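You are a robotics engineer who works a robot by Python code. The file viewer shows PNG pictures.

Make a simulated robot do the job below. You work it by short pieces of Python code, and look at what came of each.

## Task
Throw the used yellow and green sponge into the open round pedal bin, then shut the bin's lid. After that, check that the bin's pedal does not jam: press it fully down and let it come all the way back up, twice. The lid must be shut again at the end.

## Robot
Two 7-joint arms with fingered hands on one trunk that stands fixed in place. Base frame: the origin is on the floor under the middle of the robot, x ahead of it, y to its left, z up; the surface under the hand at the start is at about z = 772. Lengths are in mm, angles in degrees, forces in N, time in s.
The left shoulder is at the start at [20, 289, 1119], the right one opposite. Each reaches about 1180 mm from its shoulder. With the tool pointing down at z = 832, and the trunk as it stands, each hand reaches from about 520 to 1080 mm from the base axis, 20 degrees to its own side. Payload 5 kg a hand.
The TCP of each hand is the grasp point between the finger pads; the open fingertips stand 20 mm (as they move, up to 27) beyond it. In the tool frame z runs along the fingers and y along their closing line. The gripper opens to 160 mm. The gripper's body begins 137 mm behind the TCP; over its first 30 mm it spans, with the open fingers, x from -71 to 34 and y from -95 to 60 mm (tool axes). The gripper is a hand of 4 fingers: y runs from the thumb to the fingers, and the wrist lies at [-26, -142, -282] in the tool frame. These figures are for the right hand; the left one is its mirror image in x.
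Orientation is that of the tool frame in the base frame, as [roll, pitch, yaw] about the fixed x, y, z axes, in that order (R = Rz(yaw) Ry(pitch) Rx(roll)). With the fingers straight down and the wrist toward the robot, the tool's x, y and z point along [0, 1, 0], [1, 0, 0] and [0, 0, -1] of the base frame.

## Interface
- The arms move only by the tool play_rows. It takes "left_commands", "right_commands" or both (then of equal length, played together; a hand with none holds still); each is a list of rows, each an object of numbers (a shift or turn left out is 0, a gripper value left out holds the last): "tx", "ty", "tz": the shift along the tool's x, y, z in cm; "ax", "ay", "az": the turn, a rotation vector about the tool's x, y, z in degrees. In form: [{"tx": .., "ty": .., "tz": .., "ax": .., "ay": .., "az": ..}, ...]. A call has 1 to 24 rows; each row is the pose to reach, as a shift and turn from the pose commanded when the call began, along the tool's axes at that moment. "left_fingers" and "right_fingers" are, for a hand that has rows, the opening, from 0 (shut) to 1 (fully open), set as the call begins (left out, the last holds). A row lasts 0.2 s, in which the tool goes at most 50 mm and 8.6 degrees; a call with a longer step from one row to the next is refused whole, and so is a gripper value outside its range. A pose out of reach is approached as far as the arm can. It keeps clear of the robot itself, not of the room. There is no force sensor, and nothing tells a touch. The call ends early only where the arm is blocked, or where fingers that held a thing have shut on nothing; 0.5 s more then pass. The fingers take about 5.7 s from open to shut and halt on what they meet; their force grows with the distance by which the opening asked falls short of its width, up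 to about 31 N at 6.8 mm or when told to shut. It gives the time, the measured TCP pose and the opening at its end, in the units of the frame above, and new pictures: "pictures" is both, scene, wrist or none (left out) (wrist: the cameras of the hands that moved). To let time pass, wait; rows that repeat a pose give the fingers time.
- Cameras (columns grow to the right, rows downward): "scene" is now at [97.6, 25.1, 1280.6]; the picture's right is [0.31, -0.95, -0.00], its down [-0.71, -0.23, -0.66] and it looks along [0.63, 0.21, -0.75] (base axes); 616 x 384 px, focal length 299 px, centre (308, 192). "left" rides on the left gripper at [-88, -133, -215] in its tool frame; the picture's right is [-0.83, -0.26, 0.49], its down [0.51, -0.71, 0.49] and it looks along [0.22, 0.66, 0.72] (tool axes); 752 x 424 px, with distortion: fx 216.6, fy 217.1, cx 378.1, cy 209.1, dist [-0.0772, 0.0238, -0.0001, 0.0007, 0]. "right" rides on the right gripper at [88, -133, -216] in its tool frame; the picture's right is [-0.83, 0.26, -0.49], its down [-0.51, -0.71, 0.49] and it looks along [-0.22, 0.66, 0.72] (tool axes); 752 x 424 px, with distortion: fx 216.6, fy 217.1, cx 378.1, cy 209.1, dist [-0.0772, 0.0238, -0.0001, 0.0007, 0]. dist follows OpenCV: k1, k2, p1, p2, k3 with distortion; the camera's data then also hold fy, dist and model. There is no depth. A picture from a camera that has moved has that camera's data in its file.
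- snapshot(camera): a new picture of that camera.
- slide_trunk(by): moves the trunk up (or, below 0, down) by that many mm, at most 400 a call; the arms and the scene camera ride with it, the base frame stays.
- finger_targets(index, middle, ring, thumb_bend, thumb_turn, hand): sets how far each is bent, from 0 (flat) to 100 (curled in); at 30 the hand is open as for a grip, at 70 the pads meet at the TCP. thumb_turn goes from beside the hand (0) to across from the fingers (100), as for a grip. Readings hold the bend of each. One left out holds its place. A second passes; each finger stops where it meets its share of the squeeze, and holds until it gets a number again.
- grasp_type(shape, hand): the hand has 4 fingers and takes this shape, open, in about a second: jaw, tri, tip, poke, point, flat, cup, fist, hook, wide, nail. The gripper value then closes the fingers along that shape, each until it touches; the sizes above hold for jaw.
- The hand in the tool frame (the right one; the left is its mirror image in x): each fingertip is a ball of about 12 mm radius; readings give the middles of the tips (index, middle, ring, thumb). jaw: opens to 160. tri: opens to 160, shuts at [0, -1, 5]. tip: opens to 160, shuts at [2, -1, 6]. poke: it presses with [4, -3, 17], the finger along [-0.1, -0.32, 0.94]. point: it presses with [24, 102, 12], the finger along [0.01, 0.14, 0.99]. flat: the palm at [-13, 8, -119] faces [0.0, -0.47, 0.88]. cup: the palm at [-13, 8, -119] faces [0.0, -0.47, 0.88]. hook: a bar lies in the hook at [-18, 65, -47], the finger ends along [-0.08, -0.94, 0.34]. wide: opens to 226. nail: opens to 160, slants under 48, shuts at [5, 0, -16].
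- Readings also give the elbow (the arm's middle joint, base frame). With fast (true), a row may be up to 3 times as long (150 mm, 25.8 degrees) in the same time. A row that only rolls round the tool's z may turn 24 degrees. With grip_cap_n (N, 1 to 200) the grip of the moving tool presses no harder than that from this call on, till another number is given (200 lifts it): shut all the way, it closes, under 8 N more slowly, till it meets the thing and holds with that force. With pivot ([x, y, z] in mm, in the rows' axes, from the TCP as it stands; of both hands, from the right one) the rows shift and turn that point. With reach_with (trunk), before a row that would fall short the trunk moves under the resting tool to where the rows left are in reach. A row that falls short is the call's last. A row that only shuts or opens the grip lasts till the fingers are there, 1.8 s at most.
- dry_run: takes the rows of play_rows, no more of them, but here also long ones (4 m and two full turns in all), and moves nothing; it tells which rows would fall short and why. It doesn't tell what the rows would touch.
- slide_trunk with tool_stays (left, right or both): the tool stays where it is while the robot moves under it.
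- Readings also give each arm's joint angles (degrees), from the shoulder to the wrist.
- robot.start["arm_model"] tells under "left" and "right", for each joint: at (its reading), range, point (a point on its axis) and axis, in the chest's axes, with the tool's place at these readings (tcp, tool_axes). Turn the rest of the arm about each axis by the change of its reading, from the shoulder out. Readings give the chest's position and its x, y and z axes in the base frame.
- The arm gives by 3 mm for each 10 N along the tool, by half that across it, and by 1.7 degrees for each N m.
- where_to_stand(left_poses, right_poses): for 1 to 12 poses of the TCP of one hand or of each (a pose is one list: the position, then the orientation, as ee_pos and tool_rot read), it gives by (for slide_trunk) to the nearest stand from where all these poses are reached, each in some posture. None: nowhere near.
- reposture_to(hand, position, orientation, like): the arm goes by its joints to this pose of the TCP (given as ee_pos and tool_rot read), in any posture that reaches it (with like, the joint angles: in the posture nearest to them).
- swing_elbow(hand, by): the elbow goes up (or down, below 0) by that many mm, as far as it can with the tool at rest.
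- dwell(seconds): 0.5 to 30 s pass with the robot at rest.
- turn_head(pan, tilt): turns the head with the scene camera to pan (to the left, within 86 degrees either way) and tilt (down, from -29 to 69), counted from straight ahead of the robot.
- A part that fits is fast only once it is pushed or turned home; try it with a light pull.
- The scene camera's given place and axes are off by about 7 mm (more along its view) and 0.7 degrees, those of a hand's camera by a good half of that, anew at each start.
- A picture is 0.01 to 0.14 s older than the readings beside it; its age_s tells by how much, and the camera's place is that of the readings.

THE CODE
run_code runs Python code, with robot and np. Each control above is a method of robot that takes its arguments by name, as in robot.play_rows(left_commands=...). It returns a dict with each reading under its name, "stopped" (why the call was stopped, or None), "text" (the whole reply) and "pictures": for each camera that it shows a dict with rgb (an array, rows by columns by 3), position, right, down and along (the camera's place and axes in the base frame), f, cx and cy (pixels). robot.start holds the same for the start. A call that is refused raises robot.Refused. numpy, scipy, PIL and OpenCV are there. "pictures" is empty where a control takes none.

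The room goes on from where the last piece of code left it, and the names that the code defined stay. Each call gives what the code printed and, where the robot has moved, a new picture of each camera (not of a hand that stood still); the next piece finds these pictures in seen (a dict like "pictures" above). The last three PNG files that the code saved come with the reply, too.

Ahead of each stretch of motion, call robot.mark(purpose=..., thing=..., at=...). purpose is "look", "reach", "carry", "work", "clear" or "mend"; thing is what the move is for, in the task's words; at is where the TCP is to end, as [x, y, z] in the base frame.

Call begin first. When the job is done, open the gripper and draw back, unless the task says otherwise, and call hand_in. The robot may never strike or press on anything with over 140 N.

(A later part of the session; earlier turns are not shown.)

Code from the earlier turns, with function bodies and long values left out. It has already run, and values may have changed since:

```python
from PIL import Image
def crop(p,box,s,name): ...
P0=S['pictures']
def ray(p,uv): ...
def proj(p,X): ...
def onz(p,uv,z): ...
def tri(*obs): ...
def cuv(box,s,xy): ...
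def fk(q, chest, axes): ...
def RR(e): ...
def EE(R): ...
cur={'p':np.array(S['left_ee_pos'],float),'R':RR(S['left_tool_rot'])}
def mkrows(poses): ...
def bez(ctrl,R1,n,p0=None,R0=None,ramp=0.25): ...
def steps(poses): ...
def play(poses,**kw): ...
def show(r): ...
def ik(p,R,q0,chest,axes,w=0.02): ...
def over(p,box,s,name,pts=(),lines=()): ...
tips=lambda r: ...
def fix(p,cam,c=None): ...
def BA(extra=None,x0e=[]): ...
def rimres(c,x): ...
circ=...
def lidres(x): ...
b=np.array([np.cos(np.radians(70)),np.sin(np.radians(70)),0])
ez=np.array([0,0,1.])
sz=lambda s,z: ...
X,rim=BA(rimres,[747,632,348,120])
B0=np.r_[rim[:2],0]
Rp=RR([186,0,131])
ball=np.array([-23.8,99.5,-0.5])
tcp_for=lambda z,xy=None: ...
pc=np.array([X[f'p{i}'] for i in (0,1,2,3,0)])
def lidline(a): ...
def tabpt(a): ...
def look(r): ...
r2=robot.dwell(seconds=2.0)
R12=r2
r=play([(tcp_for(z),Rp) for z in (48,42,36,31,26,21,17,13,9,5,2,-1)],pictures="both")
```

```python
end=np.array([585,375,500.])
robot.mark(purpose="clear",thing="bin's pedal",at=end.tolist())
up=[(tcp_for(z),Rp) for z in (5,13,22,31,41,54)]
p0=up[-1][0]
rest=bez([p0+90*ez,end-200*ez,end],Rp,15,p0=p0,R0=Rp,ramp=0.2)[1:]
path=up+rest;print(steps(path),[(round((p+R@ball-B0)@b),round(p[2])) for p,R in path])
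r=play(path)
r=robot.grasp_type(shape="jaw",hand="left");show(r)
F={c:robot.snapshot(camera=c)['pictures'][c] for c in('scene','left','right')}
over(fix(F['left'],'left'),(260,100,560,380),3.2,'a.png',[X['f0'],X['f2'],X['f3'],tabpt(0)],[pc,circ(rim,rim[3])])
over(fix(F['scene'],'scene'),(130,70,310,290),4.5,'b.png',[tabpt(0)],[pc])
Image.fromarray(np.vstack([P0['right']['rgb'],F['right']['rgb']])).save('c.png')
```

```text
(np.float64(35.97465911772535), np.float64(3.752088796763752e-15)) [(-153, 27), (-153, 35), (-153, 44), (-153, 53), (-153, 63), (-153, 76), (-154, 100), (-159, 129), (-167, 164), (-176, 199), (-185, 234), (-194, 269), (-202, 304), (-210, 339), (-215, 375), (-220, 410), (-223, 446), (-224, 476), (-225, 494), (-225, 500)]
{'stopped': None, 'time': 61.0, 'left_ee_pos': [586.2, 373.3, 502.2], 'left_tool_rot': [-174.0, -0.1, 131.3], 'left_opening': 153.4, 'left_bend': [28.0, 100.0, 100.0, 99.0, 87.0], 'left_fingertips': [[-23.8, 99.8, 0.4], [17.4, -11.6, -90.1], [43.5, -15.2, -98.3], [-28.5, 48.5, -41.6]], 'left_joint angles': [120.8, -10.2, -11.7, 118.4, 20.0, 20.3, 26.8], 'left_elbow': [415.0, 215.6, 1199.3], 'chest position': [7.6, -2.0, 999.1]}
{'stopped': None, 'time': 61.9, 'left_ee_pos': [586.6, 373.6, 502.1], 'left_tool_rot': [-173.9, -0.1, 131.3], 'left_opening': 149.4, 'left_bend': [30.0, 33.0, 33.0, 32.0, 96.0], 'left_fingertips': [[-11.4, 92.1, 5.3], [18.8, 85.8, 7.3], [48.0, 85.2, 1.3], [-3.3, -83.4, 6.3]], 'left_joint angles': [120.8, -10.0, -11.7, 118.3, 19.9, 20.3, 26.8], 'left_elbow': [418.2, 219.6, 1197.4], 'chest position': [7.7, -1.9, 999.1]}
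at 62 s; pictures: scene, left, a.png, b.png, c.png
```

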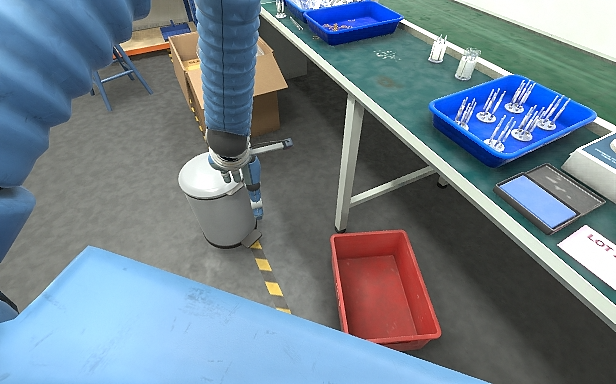

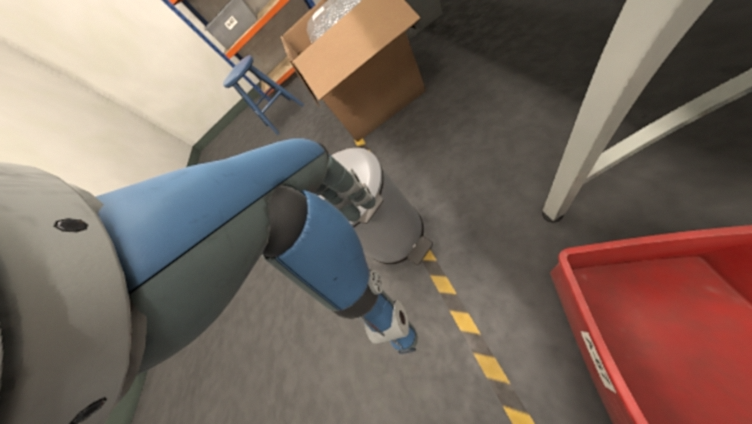

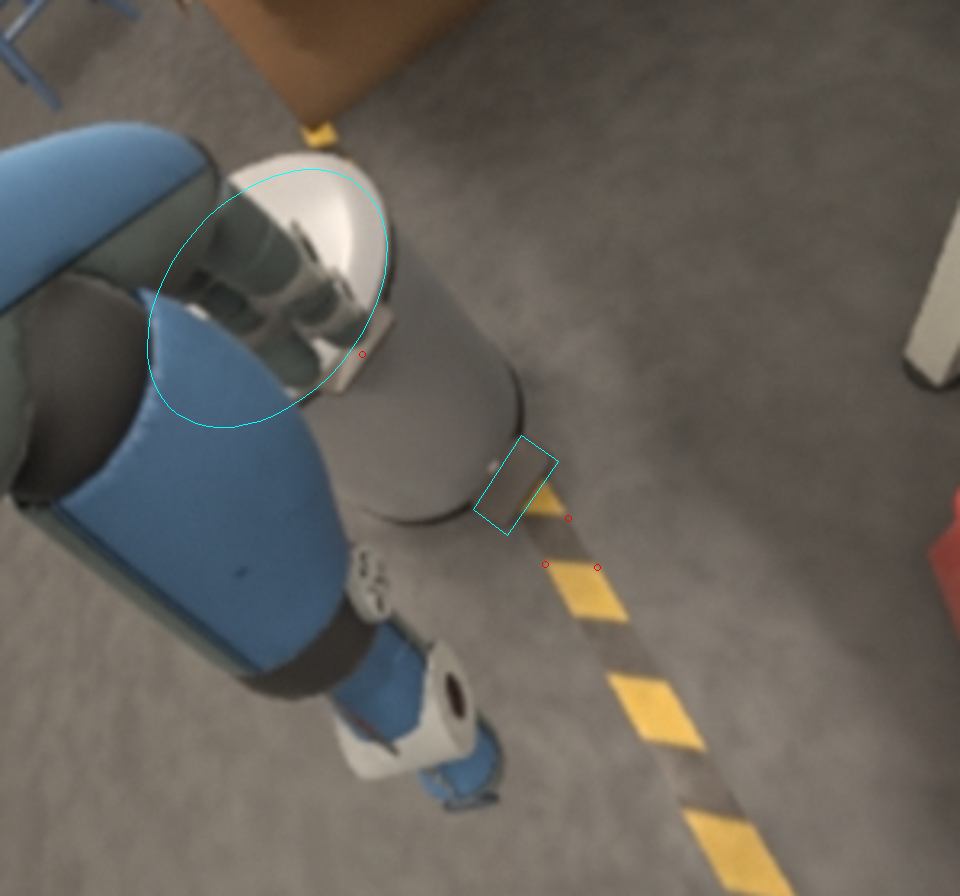

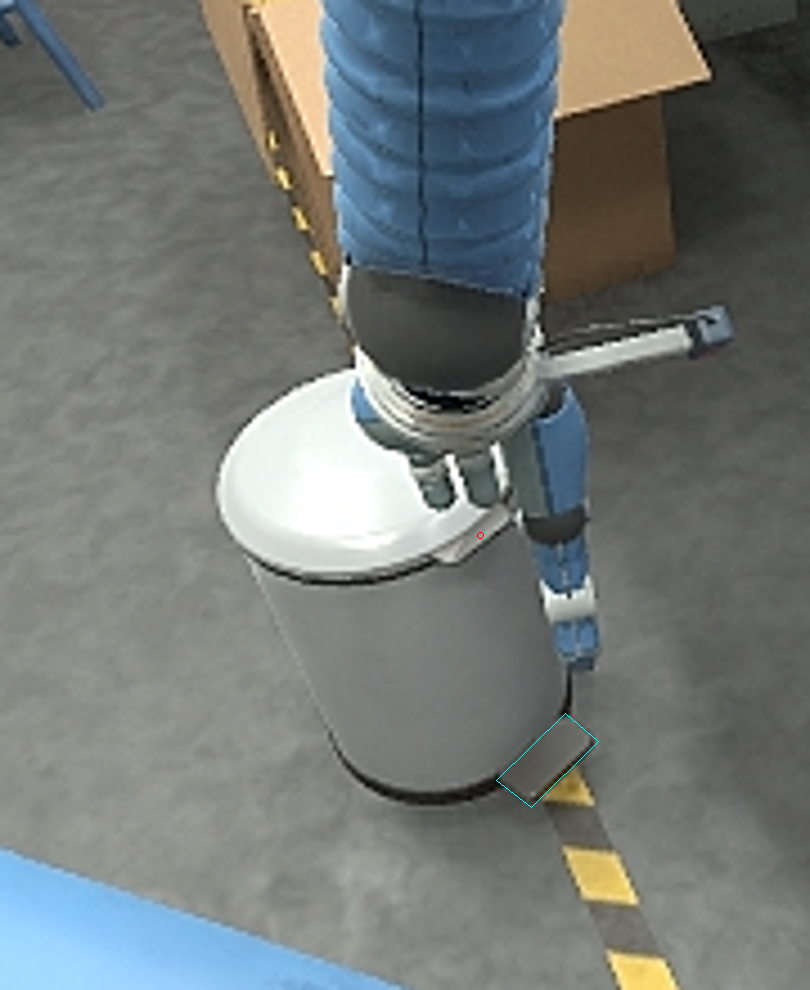

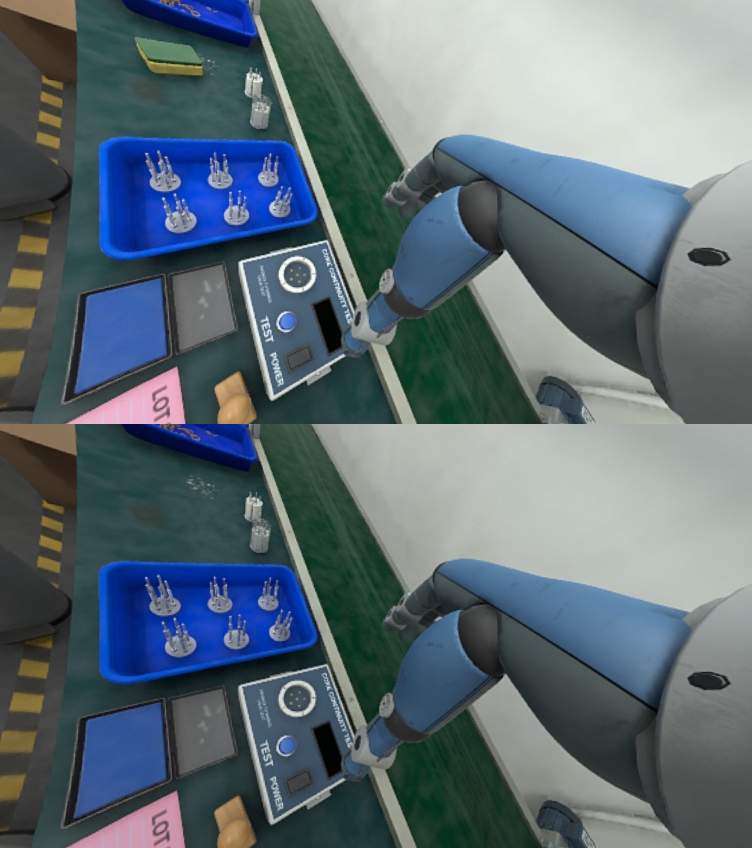

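Request:
hand_in()

```text
Handed in.
```

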